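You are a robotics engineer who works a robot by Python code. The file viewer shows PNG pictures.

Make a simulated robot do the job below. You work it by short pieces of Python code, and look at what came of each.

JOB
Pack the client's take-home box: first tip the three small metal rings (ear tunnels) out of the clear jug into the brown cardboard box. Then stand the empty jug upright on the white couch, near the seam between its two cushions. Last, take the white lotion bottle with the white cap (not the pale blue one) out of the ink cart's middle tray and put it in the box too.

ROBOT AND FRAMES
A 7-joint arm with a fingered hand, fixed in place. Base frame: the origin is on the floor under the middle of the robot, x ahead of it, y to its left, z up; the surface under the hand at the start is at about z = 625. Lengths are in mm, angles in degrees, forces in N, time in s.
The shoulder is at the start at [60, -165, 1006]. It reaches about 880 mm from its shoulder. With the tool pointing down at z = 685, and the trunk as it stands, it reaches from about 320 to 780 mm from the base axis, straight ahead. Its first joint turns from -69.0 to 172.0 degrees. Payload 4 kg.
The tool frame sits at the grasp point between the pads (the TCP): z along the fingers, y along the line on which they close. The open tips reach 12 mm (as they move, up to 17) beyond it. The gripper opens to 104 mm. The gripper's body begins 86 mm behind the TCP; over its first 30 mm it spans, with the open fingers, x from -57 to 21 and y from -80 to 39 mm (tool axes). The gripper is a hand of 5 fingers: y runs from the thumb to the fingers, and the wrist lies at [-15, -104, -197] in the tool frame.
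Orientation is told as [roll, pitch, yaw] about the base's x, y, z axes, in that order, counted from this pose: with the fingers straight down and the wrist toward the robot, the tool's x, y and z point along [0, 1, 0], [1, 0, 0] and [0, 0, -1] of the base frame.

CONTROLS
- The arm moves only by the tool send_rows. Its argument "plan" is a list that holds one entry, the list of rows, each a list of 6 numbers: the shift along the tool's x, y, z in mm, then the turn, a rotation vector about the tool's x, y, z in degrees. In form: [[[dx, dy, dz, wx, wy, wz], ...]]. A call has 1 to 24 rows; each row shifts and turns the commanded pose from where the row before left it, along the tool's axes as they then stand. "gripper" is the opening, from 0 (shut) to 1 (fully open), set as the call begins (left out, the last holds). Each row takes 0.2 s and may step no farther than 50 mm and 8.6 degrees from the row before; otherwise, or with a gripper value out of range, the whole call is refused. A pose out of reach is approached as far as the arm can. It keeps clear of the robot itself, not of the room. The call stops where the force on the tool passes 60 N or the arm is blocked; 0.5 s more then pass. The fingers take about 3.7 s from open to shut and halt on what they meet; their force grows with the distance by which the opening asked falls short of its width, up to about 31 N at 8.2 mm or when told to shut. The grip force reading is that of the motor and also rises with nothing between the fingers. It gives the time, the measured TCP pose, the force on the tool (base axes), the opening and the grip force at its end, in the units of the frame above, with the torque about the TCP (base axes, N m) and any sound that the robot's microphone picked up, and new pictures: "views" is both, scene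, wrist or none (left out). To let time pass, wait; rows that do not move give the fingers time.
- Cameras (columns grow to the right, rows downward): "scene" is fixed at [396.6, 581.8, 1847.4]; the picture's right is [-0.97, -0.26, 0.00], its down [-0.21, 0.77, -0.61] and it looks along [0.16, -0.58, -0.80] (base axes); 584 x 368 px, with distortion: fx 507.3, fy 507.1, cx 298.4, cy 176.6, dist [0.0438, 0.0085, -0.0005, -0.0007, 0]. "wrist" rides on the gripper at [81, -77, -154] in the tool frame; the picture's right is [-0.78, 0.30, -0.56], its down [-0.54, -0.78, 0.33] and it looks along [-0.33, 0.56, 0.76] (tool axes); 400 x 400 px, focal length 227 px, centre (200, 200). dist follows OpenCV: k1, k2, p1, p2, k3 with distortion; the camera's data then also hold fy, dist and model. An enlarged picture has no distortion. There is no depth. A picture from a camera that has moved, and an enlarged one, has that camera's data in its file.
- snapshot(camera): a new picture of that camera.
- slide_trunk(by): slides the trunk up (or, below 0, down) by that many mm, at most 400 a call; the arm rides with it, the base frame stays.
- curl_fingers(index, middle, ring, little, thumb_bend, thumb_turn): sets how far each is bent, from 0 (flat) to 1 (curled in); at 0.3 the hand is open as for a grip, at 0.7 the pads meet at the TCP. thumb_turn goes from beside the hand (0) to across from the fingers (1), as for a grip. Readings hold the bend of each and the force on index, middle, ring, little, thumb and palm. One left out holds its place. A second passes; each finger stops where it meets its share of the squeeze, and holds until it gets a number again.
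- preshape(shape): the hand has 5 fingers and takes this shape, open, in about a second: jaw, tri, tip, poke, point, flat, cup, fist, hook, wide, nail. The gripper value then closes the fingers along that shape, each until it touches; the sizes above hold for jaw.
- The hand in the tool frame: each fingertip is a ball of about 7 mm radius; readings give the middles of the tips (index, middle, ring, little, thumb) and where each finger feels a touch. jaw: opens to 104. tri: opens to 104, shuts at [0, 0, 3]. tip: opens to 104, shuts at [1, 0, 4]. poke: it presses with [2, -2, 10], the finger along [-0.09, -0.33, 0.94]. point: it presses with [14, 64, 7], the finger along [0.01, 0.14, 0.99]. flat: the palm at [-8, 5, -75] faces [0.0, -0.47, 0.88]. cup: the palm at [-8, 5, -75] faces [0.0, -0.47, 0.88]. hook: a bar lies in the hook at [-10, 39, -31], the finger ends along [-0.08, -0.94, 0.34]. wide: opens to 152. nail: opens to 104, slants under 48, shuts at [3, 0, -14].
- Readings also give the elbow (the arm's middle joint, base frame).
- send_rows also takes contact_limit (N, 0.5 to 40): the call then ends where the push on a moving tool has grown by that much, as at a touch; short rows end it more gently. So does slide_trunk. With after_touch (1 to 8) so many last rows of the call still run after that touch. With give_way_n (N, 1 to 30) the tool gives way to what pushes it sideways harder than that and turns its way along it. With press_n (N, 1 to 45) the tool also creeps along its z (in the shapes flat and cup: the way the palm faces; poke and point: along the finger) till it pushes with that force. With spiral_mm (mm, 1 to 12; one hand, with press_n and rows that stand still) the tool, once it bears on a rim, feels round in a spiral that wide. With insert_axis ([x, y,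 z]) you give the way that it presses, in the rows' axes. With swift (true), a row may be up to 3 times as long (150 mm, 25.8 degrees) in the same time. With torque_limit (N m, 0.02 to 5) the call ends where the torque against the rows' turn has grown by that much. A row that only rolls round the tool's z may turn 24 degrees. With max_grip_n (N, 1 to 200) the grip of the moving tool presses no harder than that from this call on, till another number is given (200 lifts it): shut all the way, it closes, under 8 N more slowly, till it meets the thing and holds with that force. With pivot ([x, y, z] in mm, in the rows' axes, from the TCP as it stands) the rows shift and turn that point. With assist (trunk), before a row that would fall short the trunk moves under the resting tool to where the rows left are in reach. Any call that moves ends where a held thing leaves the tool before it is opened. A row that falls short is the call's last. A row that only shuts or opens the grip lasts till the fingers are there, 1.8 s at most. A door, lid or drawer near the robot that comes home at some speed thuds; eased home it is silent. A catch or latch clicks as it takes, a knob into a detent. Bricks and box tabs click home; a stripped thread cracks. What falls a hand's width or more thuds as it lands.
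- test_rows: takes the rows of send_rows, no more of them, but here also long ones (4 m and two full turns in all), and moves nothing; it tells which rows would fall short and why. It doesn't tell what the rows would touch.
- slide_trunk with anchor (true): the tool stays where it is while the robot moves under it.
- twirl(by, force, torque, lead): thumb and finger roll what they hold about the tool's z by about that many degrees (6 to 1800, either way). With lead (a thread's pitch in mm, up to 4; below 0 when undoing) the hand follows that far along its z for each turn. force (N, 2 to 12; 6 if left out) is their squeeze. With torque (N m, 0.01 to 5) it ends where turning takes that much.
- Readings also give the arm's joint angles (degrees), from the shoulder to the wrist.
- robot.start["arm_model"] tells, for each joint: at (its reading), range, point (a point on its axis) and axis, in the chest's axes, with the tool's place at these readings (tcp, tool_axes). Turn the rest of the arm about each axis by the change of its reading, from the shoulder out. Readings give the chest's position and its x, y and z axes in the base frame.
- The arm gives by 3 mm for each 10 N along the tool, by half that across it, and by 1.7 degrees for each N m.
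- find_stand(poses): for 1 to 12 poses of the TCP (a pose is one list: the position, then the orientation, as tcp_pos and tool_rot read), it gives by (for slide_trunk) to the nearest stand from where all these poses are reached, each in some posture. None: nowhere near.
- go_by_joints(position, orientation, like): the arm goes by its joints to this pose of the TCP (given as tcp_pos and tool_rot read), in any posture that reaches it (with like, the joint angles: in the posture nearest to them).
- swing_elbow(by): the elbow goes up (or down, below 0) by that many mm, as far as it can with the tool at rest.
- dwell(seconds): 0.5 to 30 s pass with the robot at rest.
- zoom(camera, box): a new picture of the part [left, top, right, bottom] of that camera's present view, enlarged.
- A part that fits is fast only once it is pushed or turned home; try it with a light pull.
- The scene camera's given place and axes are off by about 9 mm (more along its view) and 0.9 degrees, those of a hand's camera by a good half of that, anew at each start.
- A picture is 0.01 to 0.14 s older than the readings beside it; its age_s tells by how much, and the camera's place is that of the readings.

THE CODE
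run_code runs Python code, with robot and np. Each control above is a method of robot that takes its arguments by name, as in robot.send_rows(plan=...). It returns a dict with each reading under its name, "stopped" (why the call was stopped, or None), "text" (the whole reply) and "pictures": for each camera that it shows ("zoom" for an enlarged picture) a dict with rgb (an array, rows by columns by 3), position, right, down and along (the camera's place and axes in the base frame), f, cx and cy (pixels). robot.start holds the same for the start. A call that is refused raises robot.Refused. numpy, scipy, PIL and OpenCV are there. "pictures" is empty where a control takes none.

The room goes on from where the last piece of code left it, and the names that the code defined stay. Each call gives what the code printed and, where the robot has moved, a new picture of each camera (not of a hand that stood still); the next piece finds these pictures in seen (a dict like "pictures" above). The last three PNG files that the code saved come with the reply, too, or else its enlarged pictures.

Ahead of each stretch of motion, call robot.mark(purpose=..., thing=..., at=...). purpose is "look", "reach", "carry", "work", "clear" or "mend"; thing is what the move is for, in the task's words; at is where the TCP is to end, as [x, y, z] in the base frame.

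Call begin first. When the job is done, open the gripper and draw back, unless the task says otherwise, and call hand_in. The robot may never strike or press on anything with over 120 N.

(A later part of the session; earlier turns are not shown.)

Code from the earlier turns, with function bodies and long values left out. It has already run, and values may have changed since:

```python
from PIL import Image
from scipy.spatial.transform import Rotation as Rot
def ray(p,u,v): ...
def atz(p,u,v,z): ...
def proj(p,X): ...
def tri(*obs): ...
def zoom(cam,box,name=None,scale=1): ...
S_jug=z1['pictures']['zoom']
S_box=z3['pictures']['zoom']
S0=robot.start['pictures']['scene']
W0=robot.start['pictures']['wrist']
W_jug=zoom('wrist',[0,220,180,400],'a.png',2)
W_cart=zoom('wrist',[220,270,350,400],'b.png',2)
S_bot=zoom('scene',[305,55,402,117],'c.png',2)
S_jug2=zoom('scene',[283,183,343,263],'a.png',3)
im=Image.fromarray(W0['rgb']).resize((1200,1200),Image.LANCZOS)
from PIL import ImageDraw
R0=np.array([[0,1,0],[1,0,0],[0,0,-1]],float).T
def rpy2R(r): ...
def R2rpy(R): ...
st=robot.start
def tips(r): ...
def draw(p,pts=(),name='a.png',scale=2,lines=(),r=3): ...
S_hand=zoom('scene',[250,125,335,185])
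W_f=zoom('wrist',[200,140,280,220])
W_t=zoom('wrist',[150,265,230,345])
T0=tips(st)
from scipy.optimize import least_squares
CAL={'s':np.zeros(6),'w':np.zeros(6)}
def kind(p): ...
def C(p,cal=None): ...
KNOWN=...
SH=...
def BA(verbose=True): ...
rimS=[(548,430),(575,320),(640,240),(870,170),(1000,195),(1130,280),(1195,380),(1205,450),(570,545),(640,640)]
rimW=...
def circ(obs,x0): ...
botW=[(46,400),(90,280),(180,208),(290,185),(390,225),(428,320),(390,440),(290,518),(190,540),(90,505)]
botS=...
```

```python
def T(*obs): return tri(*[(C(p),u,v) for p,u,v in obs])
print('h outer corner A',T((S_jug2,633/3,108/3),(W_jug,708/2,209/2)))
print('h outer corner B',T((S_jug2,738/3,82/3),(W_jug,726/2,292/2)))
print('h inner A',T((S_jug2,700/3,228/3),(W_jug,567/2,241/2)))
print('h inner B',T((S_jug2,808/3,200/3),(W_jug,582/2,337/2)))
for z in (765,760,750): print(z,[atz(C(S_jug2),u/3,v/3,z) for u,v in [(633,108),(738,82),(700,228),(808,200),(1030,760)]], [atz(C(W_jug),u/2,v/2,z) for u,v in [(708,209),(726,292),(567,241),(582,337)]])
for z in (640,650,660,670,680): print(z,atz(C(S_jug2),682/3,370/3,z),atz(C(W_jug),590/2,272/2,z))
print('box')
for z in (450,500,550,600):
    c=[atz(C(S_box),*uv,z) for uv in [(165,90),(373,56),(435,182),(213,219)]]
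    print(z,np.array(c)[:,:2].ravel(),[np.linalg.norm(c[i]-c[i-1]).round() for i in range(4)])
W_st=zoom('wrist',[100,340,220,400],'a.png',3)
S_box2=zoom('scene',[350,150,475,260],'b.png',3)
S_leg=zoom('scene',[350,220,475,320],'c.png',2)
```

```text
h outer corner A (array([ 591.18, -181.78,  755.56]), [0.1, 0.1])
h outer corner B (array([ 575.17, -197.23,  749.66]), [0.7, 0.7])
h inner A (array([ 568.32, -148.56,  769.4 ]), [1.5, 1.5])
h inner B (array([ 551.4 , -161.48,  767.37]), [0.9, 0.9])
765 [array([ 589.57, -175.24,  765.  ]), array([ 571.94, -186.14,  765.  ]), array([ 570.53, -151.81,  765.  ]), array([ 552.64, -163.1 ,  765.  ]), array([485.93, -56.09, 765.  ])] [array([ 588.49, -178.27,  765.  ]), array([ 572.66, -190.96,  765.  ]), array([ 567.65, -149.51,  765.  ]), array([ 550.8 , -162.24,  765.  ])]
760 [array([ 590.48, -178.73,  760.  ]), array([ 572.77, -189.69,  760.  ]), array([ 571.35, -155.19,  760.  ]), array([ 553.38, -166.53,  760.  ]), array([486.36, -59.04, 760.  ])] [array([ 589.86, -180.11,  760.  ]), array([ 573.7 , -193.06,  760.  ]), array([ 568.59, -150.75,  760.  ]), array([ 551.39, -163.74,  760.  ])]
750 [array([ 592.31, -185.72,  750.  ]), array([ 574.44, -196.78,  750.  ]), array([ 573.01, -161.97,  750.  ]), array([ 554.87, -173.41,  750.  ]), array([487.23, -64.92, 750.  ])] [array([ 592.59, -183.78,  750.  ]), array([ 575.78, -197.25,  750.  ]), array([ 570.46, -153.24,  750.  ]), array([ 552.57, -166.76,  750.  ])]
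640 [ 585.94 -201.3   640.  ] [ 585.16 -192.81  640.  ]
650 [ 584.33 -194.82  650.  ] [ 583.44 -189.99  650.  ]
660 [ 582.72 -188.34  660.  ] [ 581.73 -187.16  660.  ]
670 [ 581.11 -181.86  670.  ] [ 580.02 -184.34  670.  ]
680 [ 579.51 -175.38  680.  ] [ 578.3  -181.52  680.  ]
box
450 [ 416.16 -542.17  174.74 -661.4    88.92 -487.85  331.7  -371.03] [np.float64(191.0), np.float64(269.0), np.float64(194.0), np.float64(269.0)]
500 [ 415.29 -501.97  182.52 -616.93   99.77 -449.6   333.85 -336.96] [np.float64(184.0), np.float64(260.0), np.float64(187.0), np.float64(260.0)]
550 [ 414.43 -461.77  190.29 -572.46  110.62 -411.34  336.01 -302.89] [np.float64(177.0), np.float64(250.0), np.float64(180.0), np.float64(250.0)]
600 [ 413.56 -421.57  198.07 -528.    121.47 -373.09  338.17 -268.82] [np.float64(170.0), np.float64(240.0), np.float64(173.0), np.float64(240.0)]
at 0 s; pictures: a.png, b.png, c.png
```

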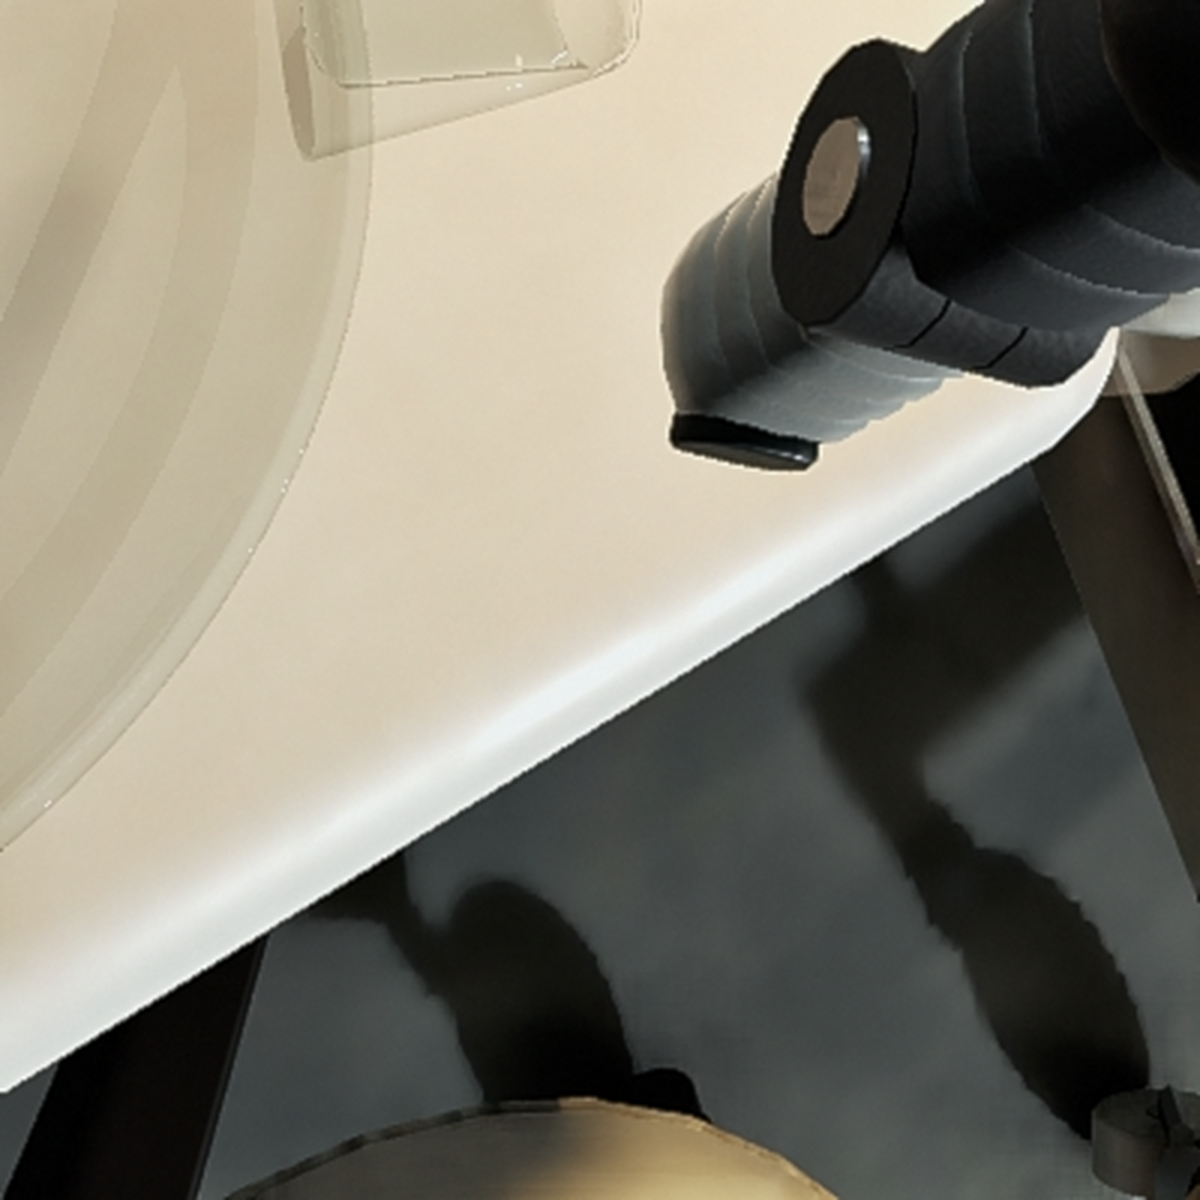

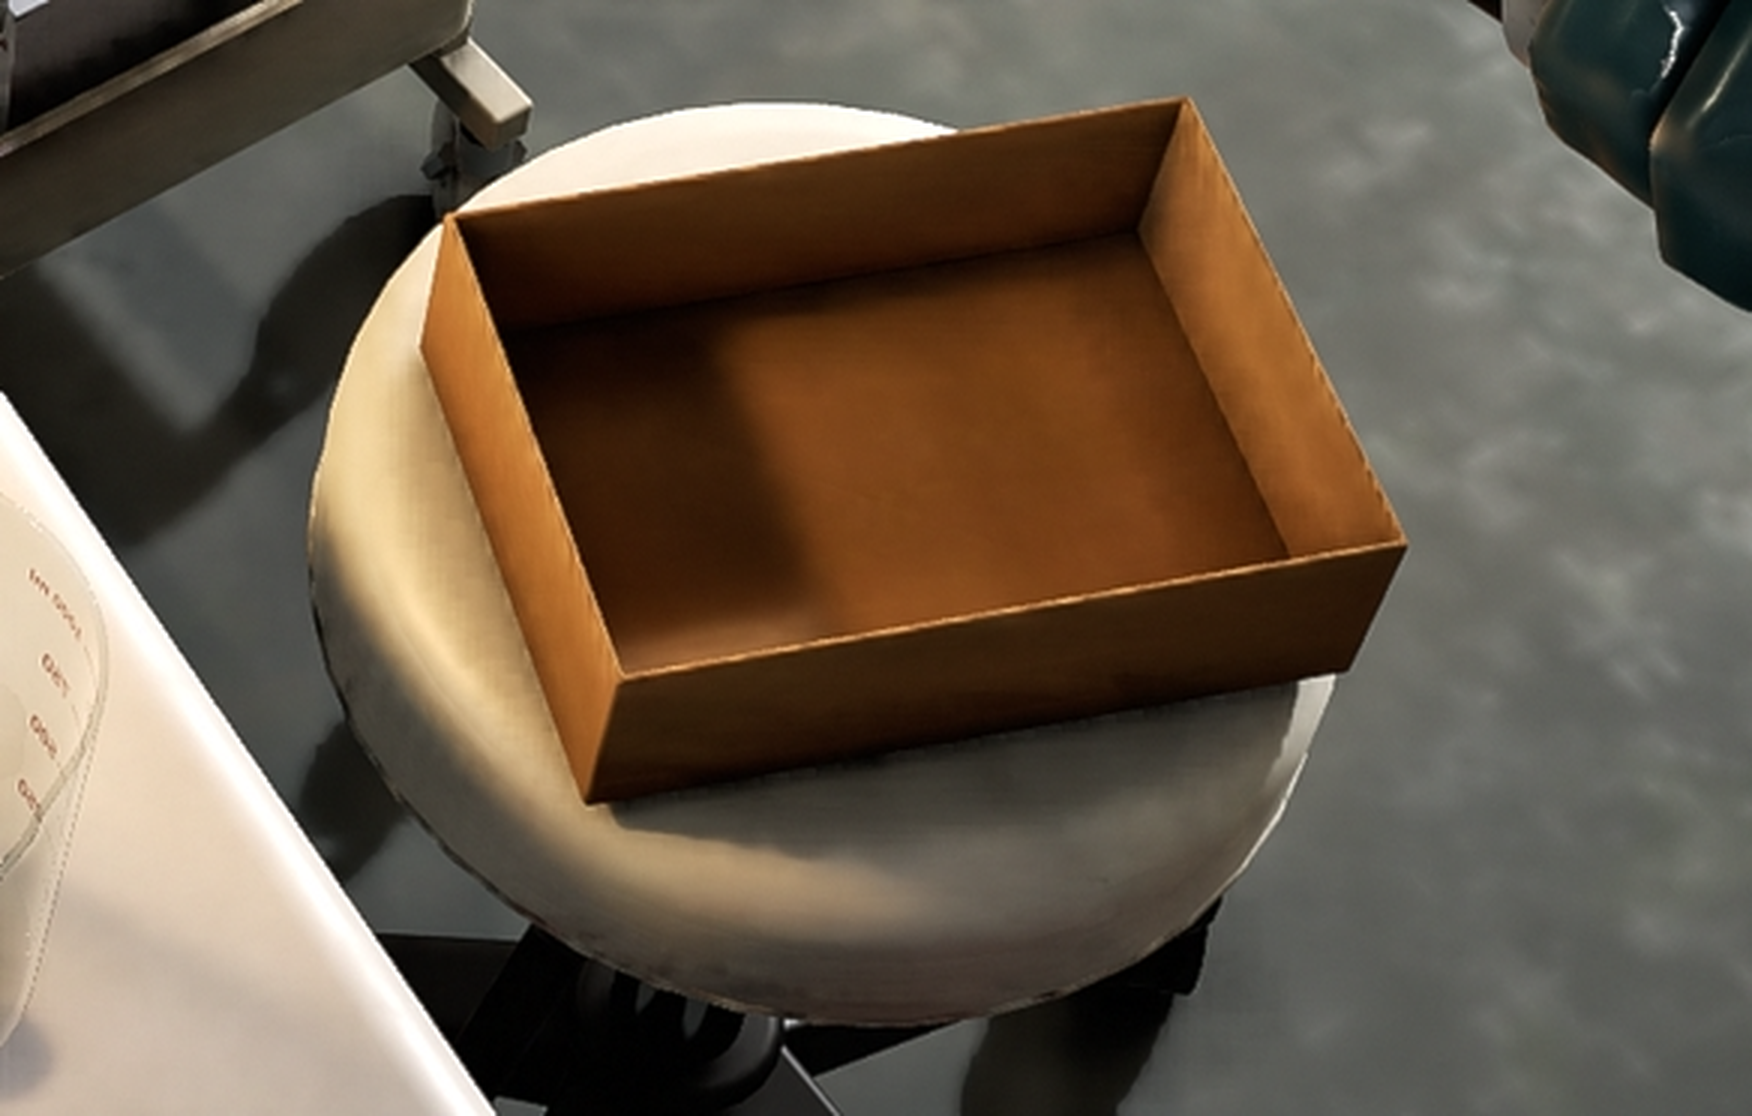

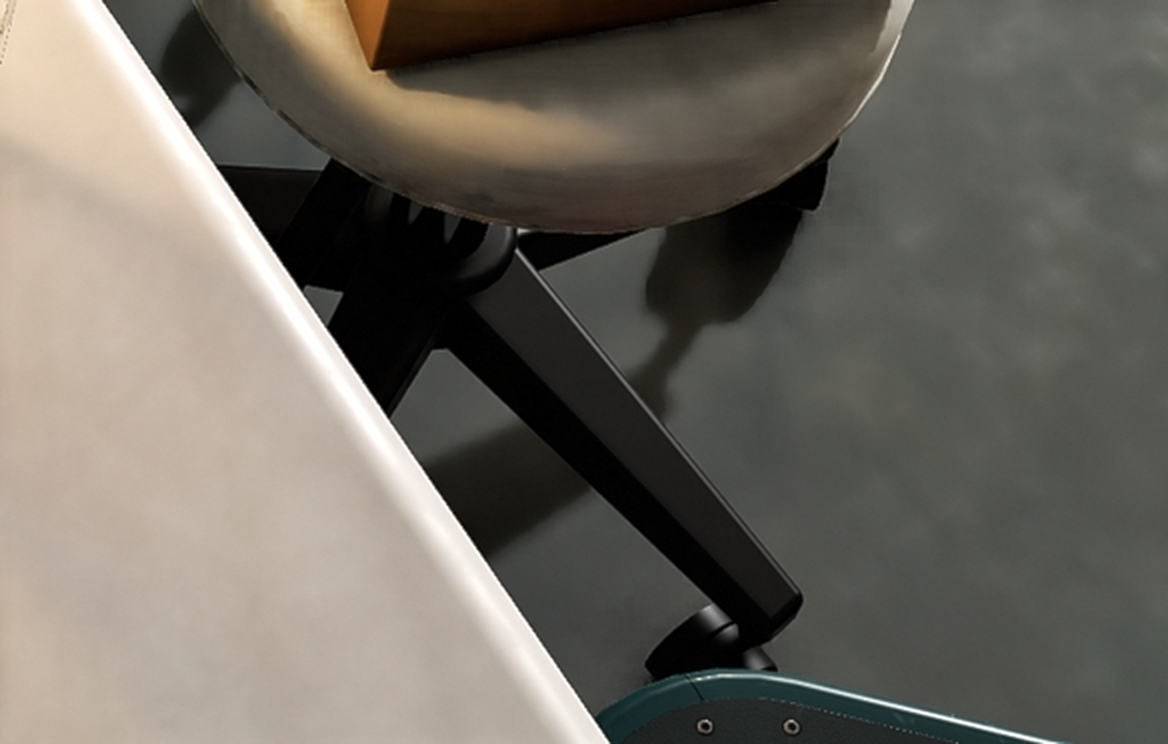

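```python
stS=[(307,540),(330,680),(420,830),(560,945),(750,1015),(900,1025),(1060,995),(1220,900),(1300,770),(335,400),(420,250),(560,145),(760,101),(900,115)]
stW=[(230,1197),(340,1145),(460,1110),(580,1097),(700,1120),(830,1195)]
x,f=circ([(S_box2,u/3,v/3) for u,v in stS[:9]]+[(W_st,u/3,v/3) for u,v in stW],[280,-400,450,170]);print(x,f)
for z in (80,100,130): print(atz(C(S_leg),440/2,235/2,z))
for zt in (520,550,580):
    top=atz(C(S_box2),622/3,680/3,zt);o,d=ray(C(S_box2),587/3,802/3)
    t=(top[:2]-o[:2])@d[:2]/(d[:2]@d[:2]);print(top,o+t*d)
# lamp
print('lamp',T((S0,600/3,275/3),(W0,1085/3,295/3)))
AM=robot.start['arm_model']
CH0=np.array(st['chest position']);CHA=np.array(st['chest axes']).T
def FK(q,chest=None):
    chest=CH0 if chest is None else chest
    R=np.eye(3);t=np.zeros(3);pts=[];axs=[]
    for i in range(7):
        p=np.array(AM['point'][i]);a=np.array(AM['axis'][i]);a=a/np.linalg.norm(a)
        pts.append(R@p+t);axs.append(R@a)
        th=np.radians(q[i]-AM['at'][i]);K=np.array([[0,-a[2],a[1]],[a[2],0,-a[0]],[-a[1],a[0],0]])
        Ri=np.eye(3)+np.sin(th)*K+(1-np.cos(th))*K@K
        t=R@(p-Ri@p)+t;R=R@Ri
    tcp=R@np.array(AM['tcp'])+t;Rt=R@np.array(AM['tool_axes']).T
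    return chest+CHA@tcp,CHA@Rt,chest+np.array(pts)@CHA.T,np.array(axs)@CHA.T
print(FK(st['joint angles']))
print(FK([0]*7))
```

```text
[ 275.46 -436.88  428.72  166.05] [ 0.06 -0.08  0.53  1.36  0.56 -0.56 -0.66  0.37 -0.12 -1.03 -0.9  -0.66  0.3   0.45  0.38]
[ 269.22 -466.59   80.  ]
[ 270.61 -454.74  100.  ]
[ 272.69 -436.95  130.  ]
[ 333.83 -321.62  520.  ] [ 334.64 -321.67  448.62]
[ 335.14 -301.22  550.  ] [ 335.93 -301.27  480.24]
[ 336.46 -280.81  580.  ] [ 337.23 -280.86  511.85]
lamp (array([ 877.31, -298.76,  935.27]), [0.2, 0.2])
(array([ 599.75, -167.71,  860.11]), array([[ 0.,  1.,  0.],
       [ 1., -0., -0.],
       [-0.,  0., -1.]]), array([[  59.6 ,  -95.1 , 1005.79],
       [  59.6 , -165.1 , 1005.79],
       [ 125.86, -238.62,  981.02],
       [ 295.37, -398.95,  930.37],
       [ 370.26, -337.36,  968.96],
       [ 494.77, -182.21, 1057.11],
       [ 527.98, -182.33, 1013.24]]), array([[ 0.  , -1.  ,  0.  ],
       [-0.35,  0.  , -0.94],
       [ 0.65, -0.72, -0.24],
       [-0.12, -0.41,  0.9 ],
       [ 0.57,  0.71,  0.41],
       [-0.57,  0.7 , -0.43],
       [ 0.6 , -0.  , -0.8 ]]))
(array([  24.4 , -150.3 ,  125.45]), array([[-0. ,  0.8, -0.6],
       [ 1. ,  0. ,  0. ],
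       [ 0. , -0.6, -0.8]]), array([[  59.6 ,  -95.1 , 1005.79],
       [  59.61, -165.1 , 1005.79],
       [  59.61, -165.11,  903.77],
       [  79.6 , -165.1 ,  665.85],
       [  59.53, -165.2 ,  563.43],
       [  59.56, -165.31,  345.84],
       [  59.58, -165.32,  290.82]]), array([[ 0., -1.,  0.],
       [-1.,  0., -0.],
       [ 0., -0., -1.],
       [ 0., -1.,  0.],
       [ 0., -0., -1.],
       [ 0., -1.,  0.],
       [ 0.,  0., -1.]]))
at 0 s; pictures: none, as the robot has not moved
```

```python
from scipy.interpolate import CubicSpline, PchipInterpolator
from scipy.spatial.transform import RotationSpline, Slerp
def dirv(a): return np.array([np.cos(np.radians(a)),np.sin(np.radians(a)),0])
UP=np.array([0,0,1.])
def rot(ax,a): return Rot.from_rotvec(np.array(ax,float)/np.linalg.norm(ax)*np.radians(a)).as_matrix()
def side(th,pitch=0,roll=0):
    z=dirv(th);y=np.cross(z,UP);R=np.array([UP,y,z]).T
    return R@rot([0,1,0],-pitch)@rot([0,0,1],roll)
def torows(poses):
    return [[float(v) for v in np.r_[Ra.T@(pb-pa),Rot.from_matrix(Ra.T@Rb).as_rotvec(degrees=True)]] for (pa,Ra),(pb,Rb) in zip(poses[:-1],poses[1:])]
last=st
def cur(): return np.array(last['tcp_pos']),rpy2R(last['tool_rot'])
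RNG=np.array(AM['range'])
def IK(p,R,q0,chest=None):
    q=np.array(q0,float)
    for it in range(60):
        t,Rt,pts,ax=FK(q,chest)
        e=np.r_[(p-t)/300,Rot.from_matrix(R@Rt.T).as_rotvec()]
        if np.linalg.norm(e)<1e-4:break
        J=np.array([np.r_[np.cross(ax[i],t-pts[i])/300,ax[i]] for i in range(7)]).T
        dq=J.T@np.linalg.solve(J@J.T+1e-4*np.eye(6),e)
        q+=np.degrees(dq)*min(1,0.2/np.abs(dq).max())
    return q,pts
print(side(10,4))
JC=np.array([527.6,-113.2,625.])
Rg=side(10,4);pg=JC+dirv(10)*9+[0,0,86]
# jug frame relative to tool
def jugpose(lip,phi,tilt,yaw):
    # yaw: turn of the jug about vertical from its start; phi: pour direction
    Rj=rot(dirv(phi+90),tilt)@rot(UP,yaw)
    lip0=JC+dirv(phi-yaw)*60+[0,0,143]
    return np.array(lip)+Rj@(pg-lip0),Rj@Rg
pre=[cur(),(np.array([500,-135,850.]),Slerp([0,1],Rot.from_matrix([cur()[1],Rg]))(0.6).as_matrix()),(pg-dirv(10)*75+[0,0,25],Rg),(pg,Rg),(pg+[0,0,50],Rg)]
for phi,yaw in [(26,-35),(26,-15),(45,-15),(60,0),(26,-55),(0,-55)]:
    ps=pre+[jugpose([360,-330,740],phi,25,yaw),jugpose([280,-430,640],phi,65,yaw),jugpose([270,-435,575],phi,90,yaw),jugpose([265,-437,545],phi,115,yaw),jugpose([265,-437,535],phi,140,yaw)]
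    print(phi,yaw,robot.test_rows(plan=[torows(ps)])['text'])
    q=st['joint angles']
    for p,R in ps[1:]:
        q,pts=IK(p,R,q);print('  ',p.round(),q.round(),pts[3].round(),pts[5].round())
```

```text
, [304.0, -465.0, 667.0], [296.0, -450.0, 684.0], [224.0, -425.0, 585.0]]
   [ 500. -135.  850.] [  31.   54.  -46.  144. -186.   86.  -57.] [ 180. -432.  833.] [ 290. -146.  926.]
   [ 463. -125.  736.] [   6.   33.  -57.  123. -244.   91.   -9.] [  99. -338.  715.] [250. -56. 735.]
   [ 536. -112.  711.] [  13.   27.  -55.  109. -240.   84.   -6.] [ 142. -307.  708.] [324. -43. 710.]
   [ 536. -112.  761.] [  15.   28.  -53.  117. -237.   87.  -14.] [ 153. -310.  712.] [324. -43. 760.]
   [ 297. -368.  711.] [ -22.   58.  -41.  134. -235.  121.   -9.] [   3. -448.  824.] [ 165. -189.  728.]
   [ 216. -469.  665.] [ -38.   77.  -39.  128. -218.  120.  -15.] [  18. -494.  927.] [ 102. -280.  704.]
   [ 222. -466.  629.] [ -29.   70.  -44.  122. -221.  119.  -46.] [  10. -480.  886.] [ 125. -270.  673.]
   [ 242. -456.  618.] [ -18.   65.  -49.  118. -223.  120.  -77.] [  24. -467.  851.] [ 162. -251.  658.]
   [ 273. -441.  614.] [  -6.   59.  -55.  113. -225.  120. -108.] [  50. -449.  818.] [ 205. -230.  642.]
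26 -15 would fall short: row 1, 2, 3, 4, 5, 6, 7, 8, 9 (row 1: joint 5 at its end (1 is at the shoulder); short by 25.0 mm and 16.0 degrees; another posture of the arm reaches the last pose; with assist the robot looks for a place from which the rows are in reach)
fingertips at the last pose, as now bent (base frame): [[314.0, -475.0, 627.0], [305.0, -480.0, 640.0], [297.0, -481.0, 656.0], [295.0, -469.0, 677.0], [226.0, -406.0, 593.0]]
   [ 500. -135.  850.] [  31.   54.  -46.  144. -186.   86.  -57.] [ 180. -432.  833.] [ 290. -146.  926.]
   [ 463. -125.  736.] [   6.   33.  -57.  123. -244.   91.   -9.] [  99. -338.  715.] [250. -56. 735.]
   [ 536. -112.  711.] [  13.   27.  -55.  109. -240.   84.   -6.] [ 142. -307.  708.] [324. -43. 710.]
   [ 536. -112.  761.] [  15.   28.  -53.  117. -237.   87.  -14.] [ 153. -310.  712.] [324. -43. 760.]
   [ 298. -365.  710.] [ -30.   79.  -44.  140. -227.  107.   10.] [  33. -496.  930.] [ 119. -240.  758.]
   [ 216. -466.  663.] [ -39.   99.  -48.  136. -204.  103.    4.] [  95. -503. 1028.] [  87. -316.  768.]
   [ 221. -464.  627.] [ -35.   87.  -37.  133. -196.  106.  -35.] [  54. -504.  970.] [ 136. -293.  743.]
   [ 240. -454.  616.] [ -20.   71.  -37.  127. -197.  115.  -77.] [  32. -482.  883.] [ 199. -261.  722.]
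   [ 270. -440.  612.] [  -2.   58.  -47.  116. -203.  124. -110.] [  68. -447.  815.] [ 265. -229.  688.]
45 -15 would fall short: row 1, 2, 3, 4, 5, 6, 7, 8, 9 (row 1: joint 5 at its end (1 is at the shoulder); short by 25.0 mm and 16.0 degrees; another posture of the arm reaches the last pose; with assist the robot looks for a place from which the rows are in reach)
fingertips at the last pose, as now bent (base frame): [[327.0, -441.0, 638.0], [320.0, -449.0, 651.0], [311.0, -451.0, 666.0], [299.0, -440.0, 684.0], [222.0, -438.0, 585.0]]
   [ 500. -135.  850.] [  31.   54.  -46.  144. -186.   86.  -57.] [ 180. -432.  833.] [ 290. -146.  926.]
   [ 463. -125.  736.] [   6.   33.  -57.  123. -244.   91.   -9.] [  99. -338.  715.] [250. -56. 735.]
   [ 536. -112.  711.] [  13.   27.  -55.  109. -240.   84.   -6.] [ 142. -307.  708.] [324. -43. 710.]
   [ 536. -112.  761.] [  15.   28.  -53.  117. -237.   87.  -14.] [ 153. -310.  712.] [324. -43. 760.]
   [ 313. -387.  711.] [ -27.   79.  -46.  133. -232.  107.   11.] [  36. -496.  930.] [ 128. -263.  730.]
   [ 232. -488.  665.] [ -37.   90.  -52.  123. -226.  109.   -1.] [  60. -505.  987.] [  63. -348.  707.]
   [ 235. -480.  629.] [ -33.   81.  -50.  120. -230.  108.  -34.] [  34. -499.  943.] [  79. -326.  676.]
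   [ 250. -462.  618.] [ -26.   74.  -51.  119. -233.  108.  -69.] [  23. -488.  903.] [ 108. -294.  661.]
   [ 273. -438.  614.] [ -17.   66.  -54.  116. -236.  107. -103.] [  26. -469.  856.] [ 144. -259.  645.]
60 0 would fall short: row 1, 2, 3, 4, 5, 6, 7, 8, 9 (row 1: joint 5 at its end (1 is at the shoulder); short by 25.0 mm and 16.0 degrees; another posture of the arm reaches the last pose; with assist the robot looks for a place from which the rows are in reach)
fingertips at the last pose, as now bent (base frame): [[325.0, -425.0, 638.0], [321.0, -434.0, 651.0], [313.0, -439.0, 666.0], [299.0, -431.0, 684.0], [224.0, -449.0, 585.0]]
   [ 500. -135.  850.] [  31.   54.  -46.  144. -186.   86.  -57.] [ 180. -432.  833.] [ 290. -146.  926.]
   [ 463. -125.  736.] [   6.   33.  -57.  123. -244.   91.   -9.] [  99. -338.  715.] [250. -56. 735.]
   [ 536. -112.  711.] [  13.   27.  -55.  109. -240.   84.   -6.] [ 142. -307.  708.] [324. -43. 710.]
   [ 536. -112.  761.] [  15.   28.  -53.  117. -237.   87.  -14.] [ 153. -310.  712.] [324. -43. 760.]
   [ 329. -397.  711.] [ -26.   91.  -52.  128. -237.   96.   24.] [  65. -505.  990.] [ 118. -325.  730.]
   [ 249. -498.  665.] [ -35.   95.  -59.  116. -238.  102.    7.] [  76. -505. 1011.] [  49. -407.  707.]
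   [ 247. -488.  629.] [ -34.   87.  -56.  114. -240.  100.  -26.] [  50. -504.  972.] [  57. -380.  676.]
   [ 257. -465.  618.] [ -30.   80.  -54.  115. -242.  100.  -60.] [  34. -498.  937.] [  77. -340.  661.]
   [ 273. -436.  614.] [ -24.   72.  -55.  115. -246.   99.  -95.] [  22. -484.  892.] [ 102. -296.  645.]
26 -55 would fall short: row 1, 2, 3, 4, 5, 6, 7, 8, 9 (row 1: joint 5 at its end (1 is at the shoulder); short by 25.0 mm and 16.0 degrees; another posture of the arm reaches the last pose; with assist the robot looks for a place from which the rows are in reach)
fingertips at the last pose, as now bent (base frame): [[325.0, -441.0, 647.0], [316.0, -446.0, 661.0], [305.0, -446.0, 674.0], [292.0, -430.0, 688.0], [228.0, -445.0, 581.0]]
   [ 500. -135.  850.] [  31.   54.  -46.  144. -186.   86.  -57.] [ 180. -432.  833.] [ 290. -146.  926.]
   [ 463. -125.  736.] [   6.   33.  -57.  123. -244.   91.   -9.] [  99. -338.  715.] [250. -56. 735.]
   [ 536. -112.  711.] [  13.   27.  -55.  109. -240.   84.   -6.] [ 142. -307.  708.] [324. -43. 710.]
   [ 536. -112.  761.] [  15.   28.  -53.  117. -237.   87.  -14.] [ 153. -310.  712.] [324. -43. 760.]
   [ 296. -371.  712.] [ -14.   44.  -39.  123. -247.  131.  -20.] [  16. -393.  757.] [ 226. -159.  697.]
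   [ 216. -471.  668.] [ -31.   61.  -38.  115. -237.  129.  -28.] [ -16. -457.  848.] [ 131. -266.  636.]
   [ 222. -468.  632.] [ -24.   59.  -47.  107. -242.  126.  -51.] [  -4. -449.  830.] [ 125. -270.  598.]
   [ 244. -457.  621.] [ -18.   59.  -54.  105. -245.  122.  -77.] [  13. -449.  824.] [ 133. -265.  590.]
   [ 275. -442.  615.] [ -12.   59.  -58.  106. -246.  115. -104.] [  32. -448.  819.] [ 154. -255.  594.]
0 -55 would fall short: row 1, 2, 3, 4, 5, 6, 7, 8, 9 (row 1: joint 5 at its end (1 is at the shoulder); short by 25.0 mm and 16.0 degrees; another posture of the arm reaches the last pose; with assist the robot looks for a place from which the rows are in reach)
fingertips at the last pose, as now bent (base frame): [[302.0, -487.0, 635.0], [292.0, -487.0, 649.0], [284.0, -483.0, 664.0], [285.0, -468.0, 682.0], [236.0, -403.0, 587.0]]
   [ 500. -135.  850.] [  31.   54.  -46.  144. -186.   86.  -57.] [ 180. -432.  833.] [ 290. -146.  926.]
   [ 463. -125.  736.] [   6.   33.  -57.  123. -244.   91.   -9.] [  99. -338.  715.] [250. -56. 735.]
   [ 536. -112.  711.] [  13.   27.  -55.  109. -240.   84.   -6.] [ 142. -307.  708.] [324. -43. 710.]
   [ 536. -112.  761.] [  15.   28.  -53.  117. -237.   87.  -14.] [ 153. -310.  712.] [324. -43. 760.]
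   [ 287. -336.  711.] [ -12.   38.  -38.  129. -245.  135.  -27.] [  18. -365.  734.] [ 227. -123.  738.]
   [ 206. -436.  665.] [ -33.   56.  -24.  131. -217.  131.  -37.] [ -32. -442.  830.] [ 177. -223.  724.]
   [ 213. -441.  629.] [ -22.   55.  -31.  123. -211.  133.  -59.] [   1. -439.  812.] [ 212. -228.  695.]
   [ 236. -443.  618.] [  -8.   54.  -39.  115. -206.  135.  -84.] [  46. -434.  797.] [ 263. -230.  678.]
   [ 269. -443.  613.] [   6.   51.  -49.  104. -204.  136. -109.] [  97. -422.  785.] [ 319. -230.  656.]
at 0 s; pictures: scene, wrist
```

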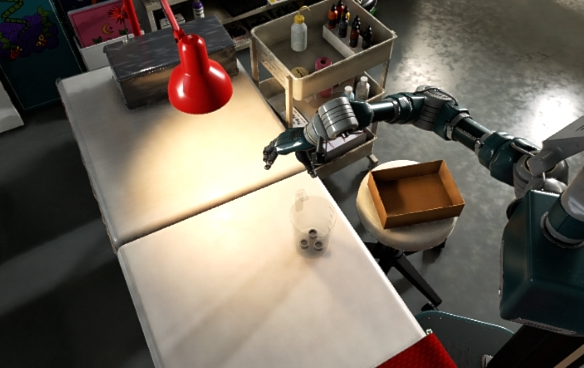

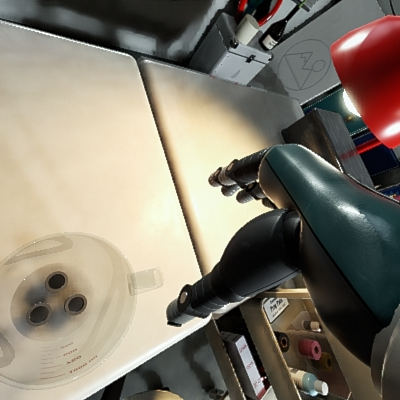

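```python
S_c2=zoom('scene',[285,20,410,175],'a.png',3)
W_c2=zoom('wrist',[195,240,355,400],'b.png',3)
```

```text
at 0 s; pictures: a.png, b.png
```

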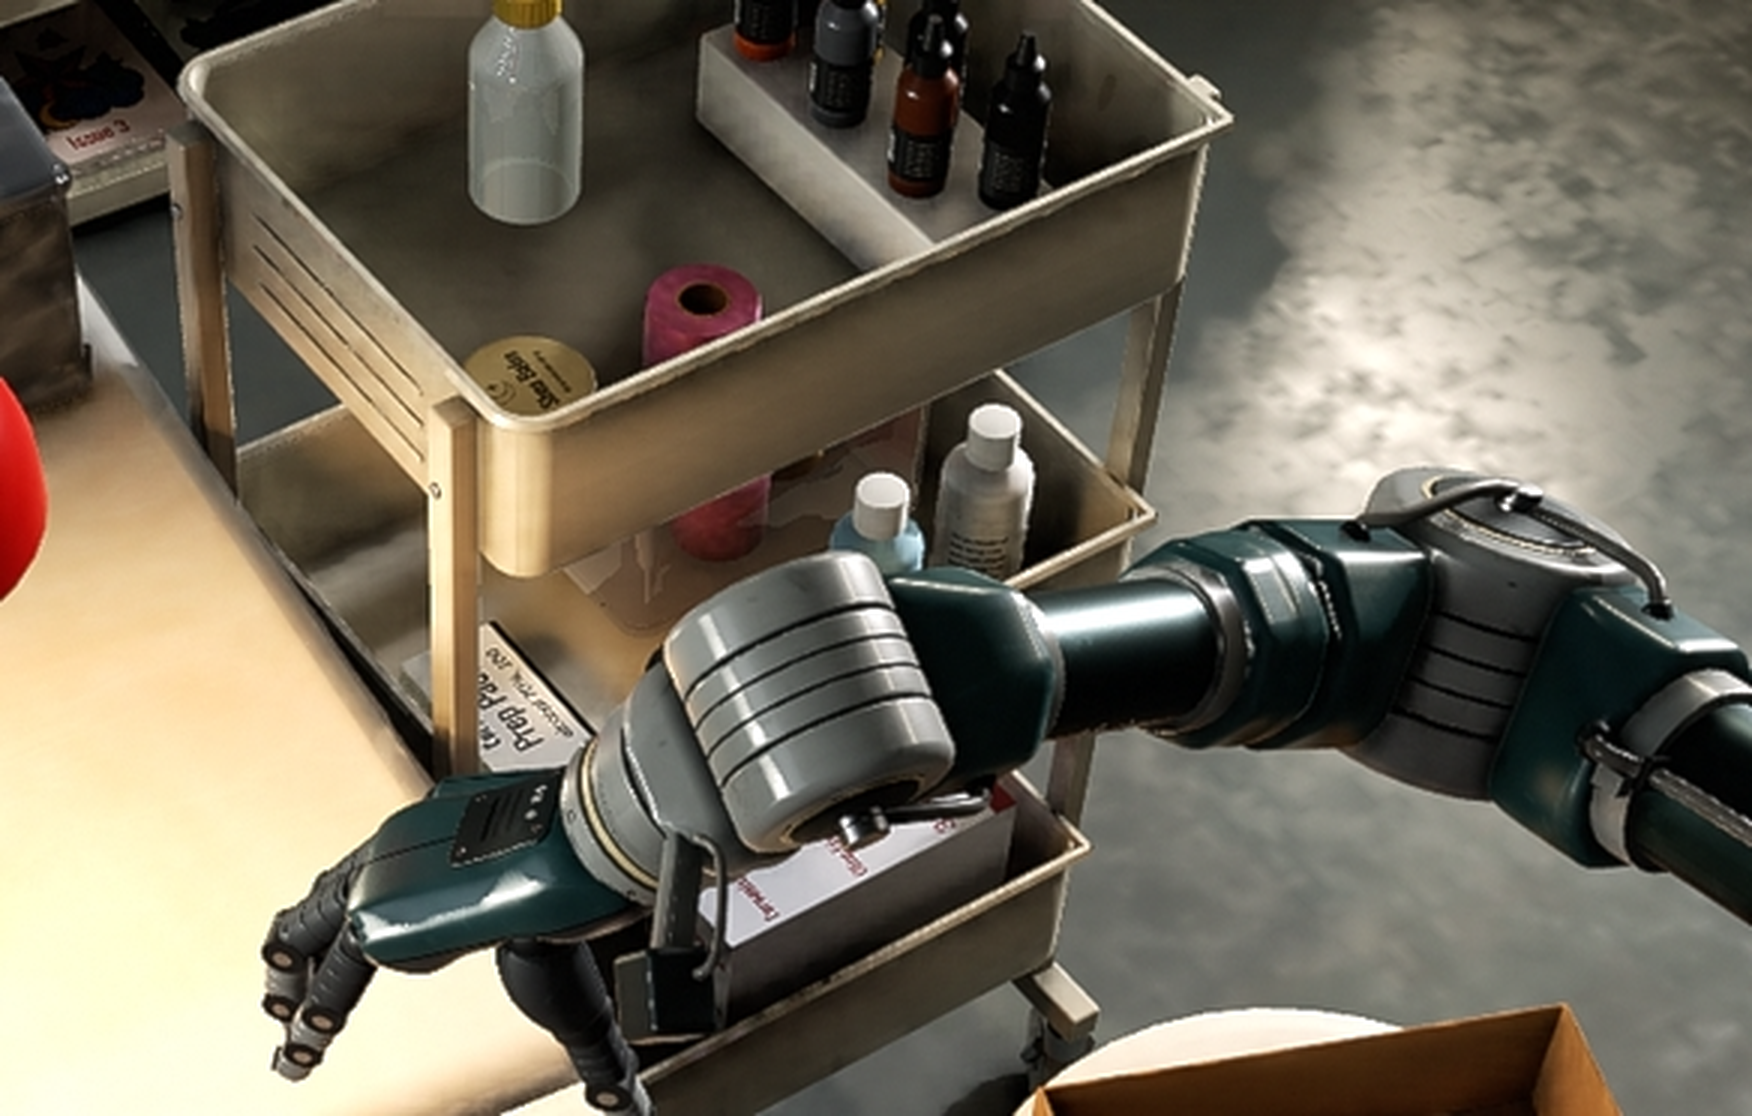

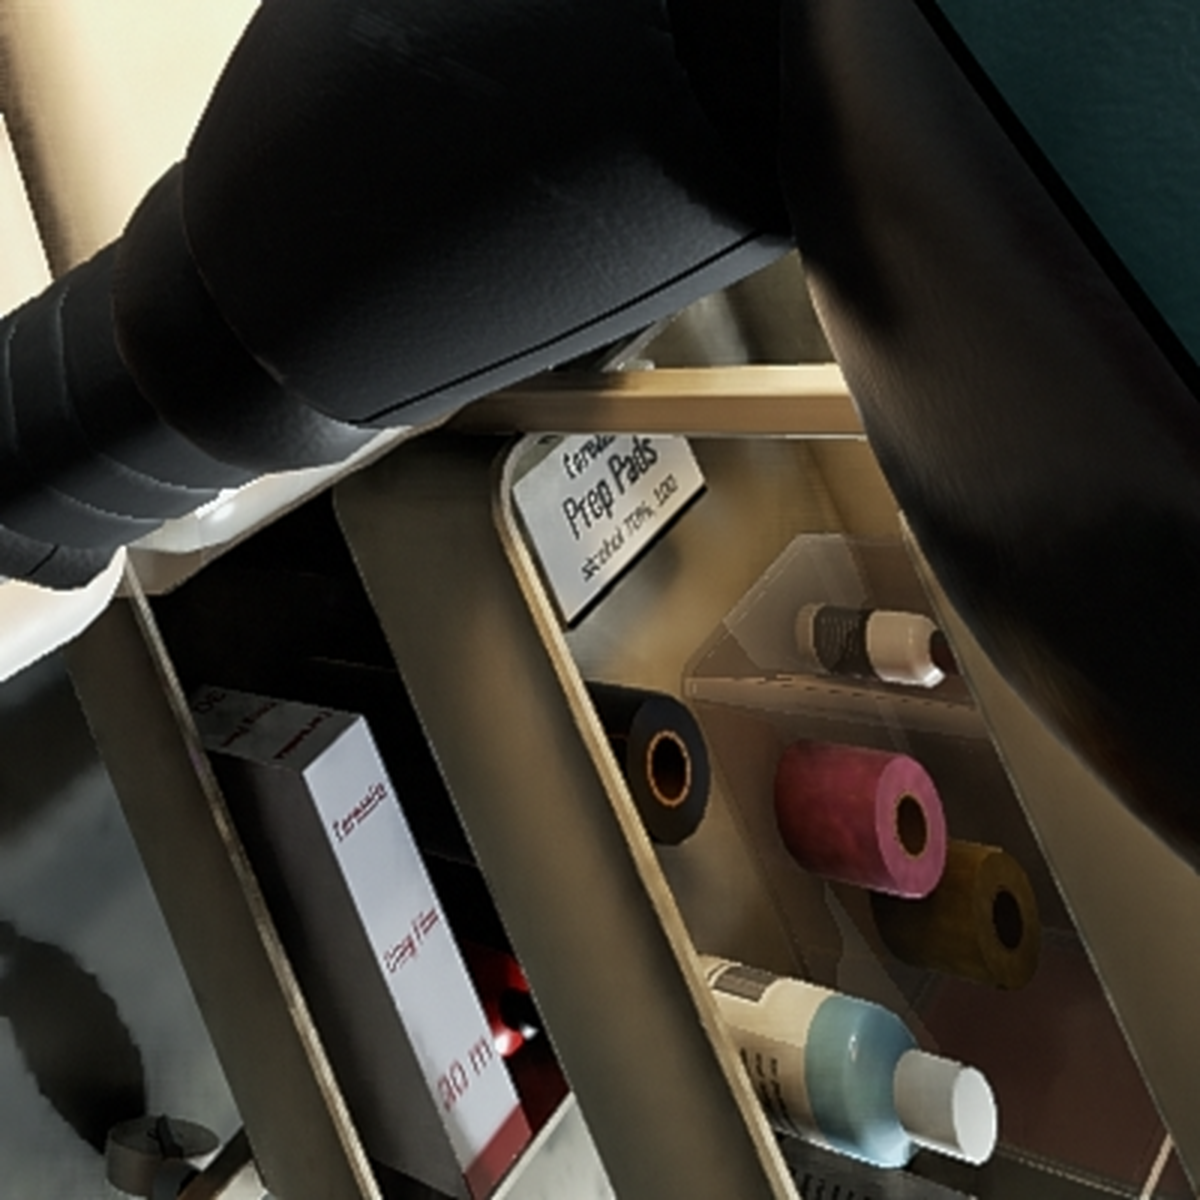

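```python
def swivel(pts):
    s,e,w=pts[1],pts[3],pts[5];n=(w-s)/np.linalg.norm(w-s)
    d=-UP+n*n[2];d/=np.linalg.norm(d);r=np.cross(d,n)
    return np.degrees(np.arctan2((e-s)@r,(e-s)@d))
def IKs(p,R,sw,q0,chest=None):
    def res(q):
        t,Rt,pts,ax=FK(q,chest)
        return np.r_[t-p,Rot.from_matrix(R@Rt.T).as_rotvec(degrees=True)*3,swivel(pts)-sw]
    s=least_squares(res,q0);return s.x,FK(s.x,chest)[2],s.cost
q0=np.array(st['joint angles']);print(swivel(FK(q0)[2]))
ppre=pg-dirv(10)*70+[0,0,120]
for sw in (20,35,50,65):
    for p in (ppre,pg):
        q,pts,c=IKs(p,Rg,sw,[13,27,-55,109,120,84,-6]);print(sw,q.round(),pts[3].round(),pts[5].round())
HP=np.array([[0,0,0],[0,-92,-8],[6,94,-8],[-45,92,-25],[-58,0,-100],[105,-80,-160],[95,-100,-180],[-15,-104,-197]])
q1=IKs(ppre,Rg,45,[13,27,-55,109,120,84,-6])[0]
for s in np.linspace(0,1,11):
    t,R,pts,ax=FK(q0+(q1-q0)*s);print(round(s,1),t.round(),(t+HP@R.T)[:,2].min().round(),pts[5].round())
```

```text
65.22908692682299
20 [ -0.  21. -40. 136. 117.  82. -34.] [  72. -275.  684.] [255. -55. 830.]
20 [  1.  17. -38. 109. 111.  70. -14.] [  82. -252.  677.] [324. -43. 710.]
35 [ 10.  30. -51. 136. 121.  94. -27.] [ 125. -324.  712.] [255. -55. 830.]
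35 [ 10.  25. -51. 109. 118.  81.  -8.] [ 127. -296.  699.] [324. -43. 710.]
50 [ 24.  38. -66. 136. 127. 106. -19.] [ 182. -358.  753.] [255. -55. 830.]
50 [ 22.  32. -65. 109. 126.  92.  -2.] [ 177. -328.  731.] [324. -43. 710.]
65 [ 41.  41. -83. 136. 136. 117.  -9.] [ 238. -374.  805.] [255. -55. 830.]
65 [ 35.  35. -82. 109. 135. 101.   7.] [ 229. -343.  770.] [324. -43. 710.]
0.0 [ 600. -168.  860.] 860.0 [ 495. -182. 1057.]
0.1 [494. -81. 811.] 781.0 [ 484. -163. 1019.]
0.2 [378. -25. 818.] 740.0 [ 469. -145.  984.]
0.3 [281.  -5. 872.] 768.0 [ 449. -128.  951.]
0.4 [226. -18. 949.] 851.0 [ 427. -113.  922.]
0.5 [ 224.  -55. 1024.] 896.0 [402. -99. 896.]
0.6 [ 267.  -99. 1070.] 875.0 [374. -87. 874.]
0.7 [ 338. -137. 1072.] 857.0 [345. -77. 857.]
0.8 [ 411. -157. 1025.] 844.0 [315. -68. 844.]
0.9 [ 460. -152.  939.] 835.0 [285. -61. 835.]
1.0 [ 468. -124.  831.] 780.0 [255. -55. 830.]
at 0 s; pictures: none, as the robot has not moved
```

```python
import time
ppre=pg-dirv(10)*60+[0,0,135]
q1=IKs(ppre,Rg,30,[13,27,-55,109,120,84,-6])[0]
from scipy.special import comb
def bez(P,s):
    P=np.array(P,float);n=len(P)-1;s=np.atleast_1d(s)
    return np.array([comb(n,k)*s**k*(1-s)**(n-k) for k in range(n+1)]).T@P
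N=18
def res(x):
    Q=bez(np.vstack([q0,x.reshape(-1,7),q1]),np.linspace(0,1,N+1))
    F=[FK(q) for q in Q];r=[]
    for i in range(N):
        r+=list((F[i+1][0]-F[i][0])/28)+list(Rot.from_matrix(F[i+1][1]@F[i][1].T).as_rotvec(degrees=True)/8.6)+list((Q[i+1]-Q[i])/np.array([7,7,7,7,20,20,20]))
    for i in range(1,N):
        t,R,pts,ax=F[i];H=t+HP@R.T;H[-1,2]-=60
        r+=list(np.maximum(0,815-H[:,2]-np.maximum(0,np.linalg.norm(H[:,:2]-JC[:2],axis=1)-140))/10)
        r+=[max(0,42-Q[i,5])/2,max(0,Q[i,3]-136)/2,max(0,Q[i,5]-105)/2,(swivel(pts)-(65-35*i/N))/12]
    return np.array(r)
t0=time.time()
x0=np.array([q0+(q1-q0)*s for s in (0.2,0.4,0.6,0.8)]).ravel()
sol=least_squares(res,x0,max_nfev=25);print(time.time()-t0)
QB=np.vstack([q0,sol.x.reshape(-1,7),q1])
Q=bez(QB,np.linspace(0,1,21));ps=[]
for q in Q:
    t,R,pts,ax=FK(q);ps.append((t,Rot.from_matrix(R).as_matrix()));print(q.round(),t.round(),(t+HP@R.T)[:,2].min().round(),pts[5].round(),pts[3].round())
ps[0]=cur()
rows=torows(ps+[(pg-dirv(10)*60+[0,0,20],Rg),(pg,Rg)]);print(np.linalg.norm(np.array(rows)[:,3:],axis=1).sum())
print(robot.test_rows(plan=[rows])['text'])
```

```text
2.1045725345611572
[  70.   46.  -53.  104. -128.   89. -135.] [ 600. -168.  860.] 860.0 [ 495. -182. 1057.] [ 295. -399.  930.]
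[  71.   46.  -50.  101. -112.   94. -134.] [ 564. -150.  873.] 863.0 [ 502. -197. 1083.] [ 299. -398.  937.]
[  71.   46.  -47.   98.  -98.   98. -131.] [ 528. -135.  885.] 858.0 [ 511. -216. 1094.] [ 298. -398.  938.]
[  70.   46.  -45.   95.  -84.  101. -128.] [ 493. -121.  900.] 847.0 [ 521. -233. 1091.] [ 296. -399.  933.]
[  68.   45.  -44.   93.  -71.  103. -123.] [ 460. -106.  918.] 843.0 [ 531. -244. 1078.] [ 295. -397.  924.]
[  65.   44.  -42.   91.  -58.  104. -118.] [431. -91. 939.] 848.0 [ 540. -246. 1057.] [ 295. -392.  911.]
[  62.   42.  -42.   90.  -46.  105. -113.] [405. -78. 962.] 862.0 [ 547. -237. 1031.] [ 296. -384.  895.]
[  58.   39.  -42.   90.  -34.  105. -107.] [382. -70. 987.] 885.0 [ 550. -217. 1000.] [ 298. -371.  876.]
[  55.   36.  -42.   91.  -22.  105. -102.] [ 364.  -67. 1011.] 914.0 [ 548. -188.  969.] [ 299. -355.  855.]
[ 51.  32. -43.  93. -10. 105. -97.] [ 352.  -70. 1032.] 932.0 [ 538. -152.  938.] [ 298. -336.  833.]
[ 48.  29. -45.  96.   2. 105. -92.] [ 347.  -78. 1049.] 912.0 [ 520. -112.  912.] [ 294. -316.  810.]
[ 44.  25. -46.  99.  13. 105. -86.] [ 348.  -90. 1058.] 890.0 [495. -74. 890.] [ 287. -296.  789.]
[ 40.  22. -48. 103.  24. 105. -81.] [ 356. -103. 1060.] 874.0 [464. -39. 874.] [ 277. -277.  769.]
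[ 36.  19. -50. 107.  35. 105. -75.] [ 370. -115. 1052.] 863.0 [430. -13. 863.] [ 263. -263.  751.]
[ 33.  18. -52. 112.  47. 105. -69.] [ 388. -125. 1037.] 855.0 [395.   5. 855.] [ 247. -253.  735.]
[ 29.  17. -53. 116.  58. 105. -63.] [ 407. -132. 1014.] 849.0 [361.  12. 849.] [ 228. -250.  722.]
[ 25.  18. -54. 121.  69. 104. -57.] [ 425. -137.  984.] 845.0 [331.  11. 845.] [ 207. -253.  712.]
[ 20.  19. -54. 125.  81. 103. -51.] [ 442. -138.  950.] 841.0 [306.   2. 841.] [ 185. -262.  704.]
[ 16.  21. -53. 129.  93. 100. -44.] [ 456. -137.  914.] 839.0 [286. -13. 839.] [ 162. -274.  700.]
[ 13.  24. -50. 133. 107.  97. -38.] [ 468. -133.  877.] 818.0 [272. -32. 840.] [ 141. -289.  699.]
[  9.  26. -46. 136. 122.  91. -32.] [ 477. -122.  846.] 795.0 [264. -53. 845.] [ 121. -301.  700.]
318.6292256632551
every row is in reach
fingertips at the last pose, as now bent (base frame): [[549.0, -168.0, 718.0], [549.0, -169.0, 701.0], [544.0, -170.0, 684.0], [524.0, -171.0, 670.0], [528.0, -53.0, 712.0]]
at 0 s; pictures: scene, wrist
```

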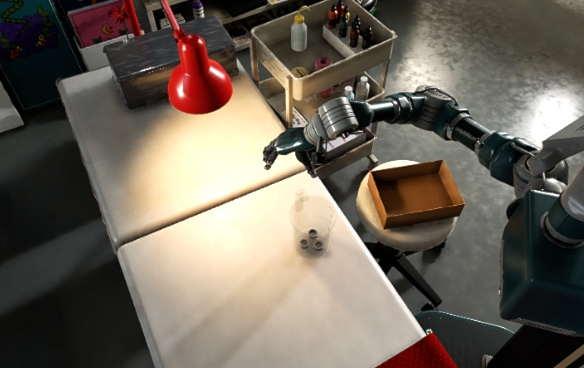

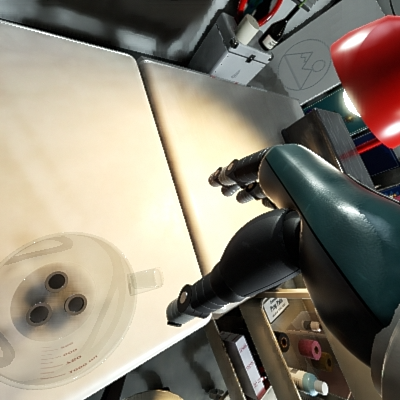

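```python
pre=ps[::2]+[(pg,Rg),(pg+[0,0,50],Rg)]
for phi,yaw in [(26,-15),(45,-15),(35,0),(45,10),(30,15),(55,5)]:
    pp=[jugpose([400,-290,790],phi,15,yaw),jugpose([290,-420,650],phi,60,yaw),jugpose([255,-440,575],phi,90,yaw),jugpose([250,-443,540],phi,115,yaw),jugpose([250,-443,530],phi,140,yaw)]
    print(phi,yaw,robot.test_rows(plan=[torows(pre+pp)])['text'].split('\n')[0])
    q=q1
    for p,R in pp:
        q,pts=IK(p,R,q);print('  ',p.round(),q.round(),pts[3].round(),pts[5].round())
```

```text
26 -15 every row is in reach
   [ 343. -323.  748.] [-31.  62. -29. 142. 126. 100.  -4.] [ -12. -461.  852.] [ 159. -200.  777.]
   [ 224. -457.  667.] [-63. 104. -28. 137. 158. 107.  14.] [ 132. -497. 1023.] [  87. -311.  766.]
   [ 206. -469.  627.] [-84. 100.   2. 133. 171. 108. -19.] [ 121. -500.  992.] [ 121. -298.  743.]
   [ 225. -460.  611.] [-98. 117.  20. 127. 197. 114. -32.] [ 214. -466.  966.] [ 184. -267.  717.]
   [ 255. -446.  607.] [-101.  131.   27.  116.  217.  117.  -51.] [ 281. -417.  945.] [ 250. -235.  683.]
45 -15 every row is in reach
   [ 357. -342.  749.] [-31.  65. -28. 138. 124.  98.  -1.] [  -4. -468.  864.] [ 170. -220.  760.]
   [ 241. -479.  668.] [-60.  89. -28. 124. 133. 109.   2.] [  58. -505.  984.] [  69. -342.  709.]
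   [ 220. -485.  629.] [-54.  78. -29. 119. 126. 105. -35.] [   6. -496.  945.] [  64. -331.  676.]
   [ 235. -468.  613.] [-42.  69. -34. 118. 122. 103. -70.] [ -16. -480.  899.] [  93. -300.  656.]
   [ 258. -444.  609.] [ -31.   62.  -39.  116.  118.  102. -104.] [ -15. -459.  851.] [ 129. -265.  640.]
35 0 every row is in reach
   [ 349. -330.  748.] [-43.  86. -26. 142. 129.  93.  18.] [  50. -504.  970.] [ 140. -259.  782.]
   [ 231. -466.  666.] [-57. 114. -43. 134. 148.  97.  24.] [ 172. -482. 1062.] [  72. -360.  783.]
   [ 210. -476.  627.] [-65. 110. -25. 133. 167.  97. -11.] [ 165. -488. 1035.] [ 107. -330.  762.]
   [ 228. -463.  611.] [-89. 112.  11. 130. 188. 106. -39.] [ 193. -478.  989.] [ 171. -285.  734.]
   [ 255. -444.  607.] [-98. 130.  24. 120. 212. 114. -53.] [ 277. -422.  955.] [ 237. -239.  695.]
45 10 every row is in reach
   [ 357. -339.  748.] [-44. 101. -32. 138. 127.  91.  34.] [ 110. -501. 1035.] [ 138. -305.  782.]
   [ 239. -476.  666.] [-54. 115. -50. 129. 137.  92.  26.] [ 174. -479. 1073.] [  65. -398.  783.]
   [ 217. -483.  627.] [-61. 111. -34. 131. 156.  93. -11.] [ 166. -486. 1046.] [  90. -358.  762.]
   [ 232. -467.  611.] [-87. 104.   8. 130. 170. 103. -50.] [ 145. -494.  990.] [ 145. -301.  734.]
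   [ 255. -444.  607.] [-103.  125.   25.  123.  196.  117.  -60.] [ 250. -440.  944.] [ 201. -245.  695.]
30 15 would fall short: row 15, 16, 17 (row 15: joint 1, 5 at its end (1 is at the shoulder); short by 11.0 mm and 8.0 degrees; another posture of the arm reaches the last pose; with assist the robot looks for a place from which the rows are in reach)
   [ 345. -323.  748.] [-43. 106. -37. 140. 125.  89.  40.] [ 129. -495. 1057.] [ 127. -308.  796.]
   [ 226. -458.  666.] [-52. 127. -54. 134. 140.  77.  41.] [ 219. -446. 1114.] [  83. -401.  828.]
   [ 206. -469.  626.] [-64. 138. -36. 135. 176.  66.  18.] [ 288. -400. 1098.] [ 144. -365.  814.]
   [ 224. -459.  610.] [-76. 161. -22. 129. 216.  53.  -1.] [ 373. -283. 1067.] [ 231. -314.  781.]
   [ 253. -442.  606.] [-85. 183. -21. 115. 266.  42. -43.] [ 400. -154. 1017.] [ 316. -266.  728.]
55 5 every row is in reach
   [ 367. -347.  749.] [-42.  93. -28. 136. 127.  91.  27.] [  80. -505. 1002.] [ 150. -296.  769.]
   [ 251. -486.  667.] [-56. 105. -44. 122. 131. 100.  17.] [ 131. -497. 1037.] [  57. -402.  740.]
   [ 227. -490.  628.] [-60.  96. -34. 121. 133.  99. -21.] [  87. -504. 1003.] [  57. -372.  712.]
   [ 238. -470.  612.] [-53.  79. -27. 122. 129.  95. -65.] [  13. -497.  948.] [  88. -323.  689.]
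   [ 257. -443.  608.] [ -37.   65.  -33.  120.  123.   96. -105.] [ -20. -468.  872.] [ 124. -272.  663.]
at 0 s; pictures: scene, wrist
```

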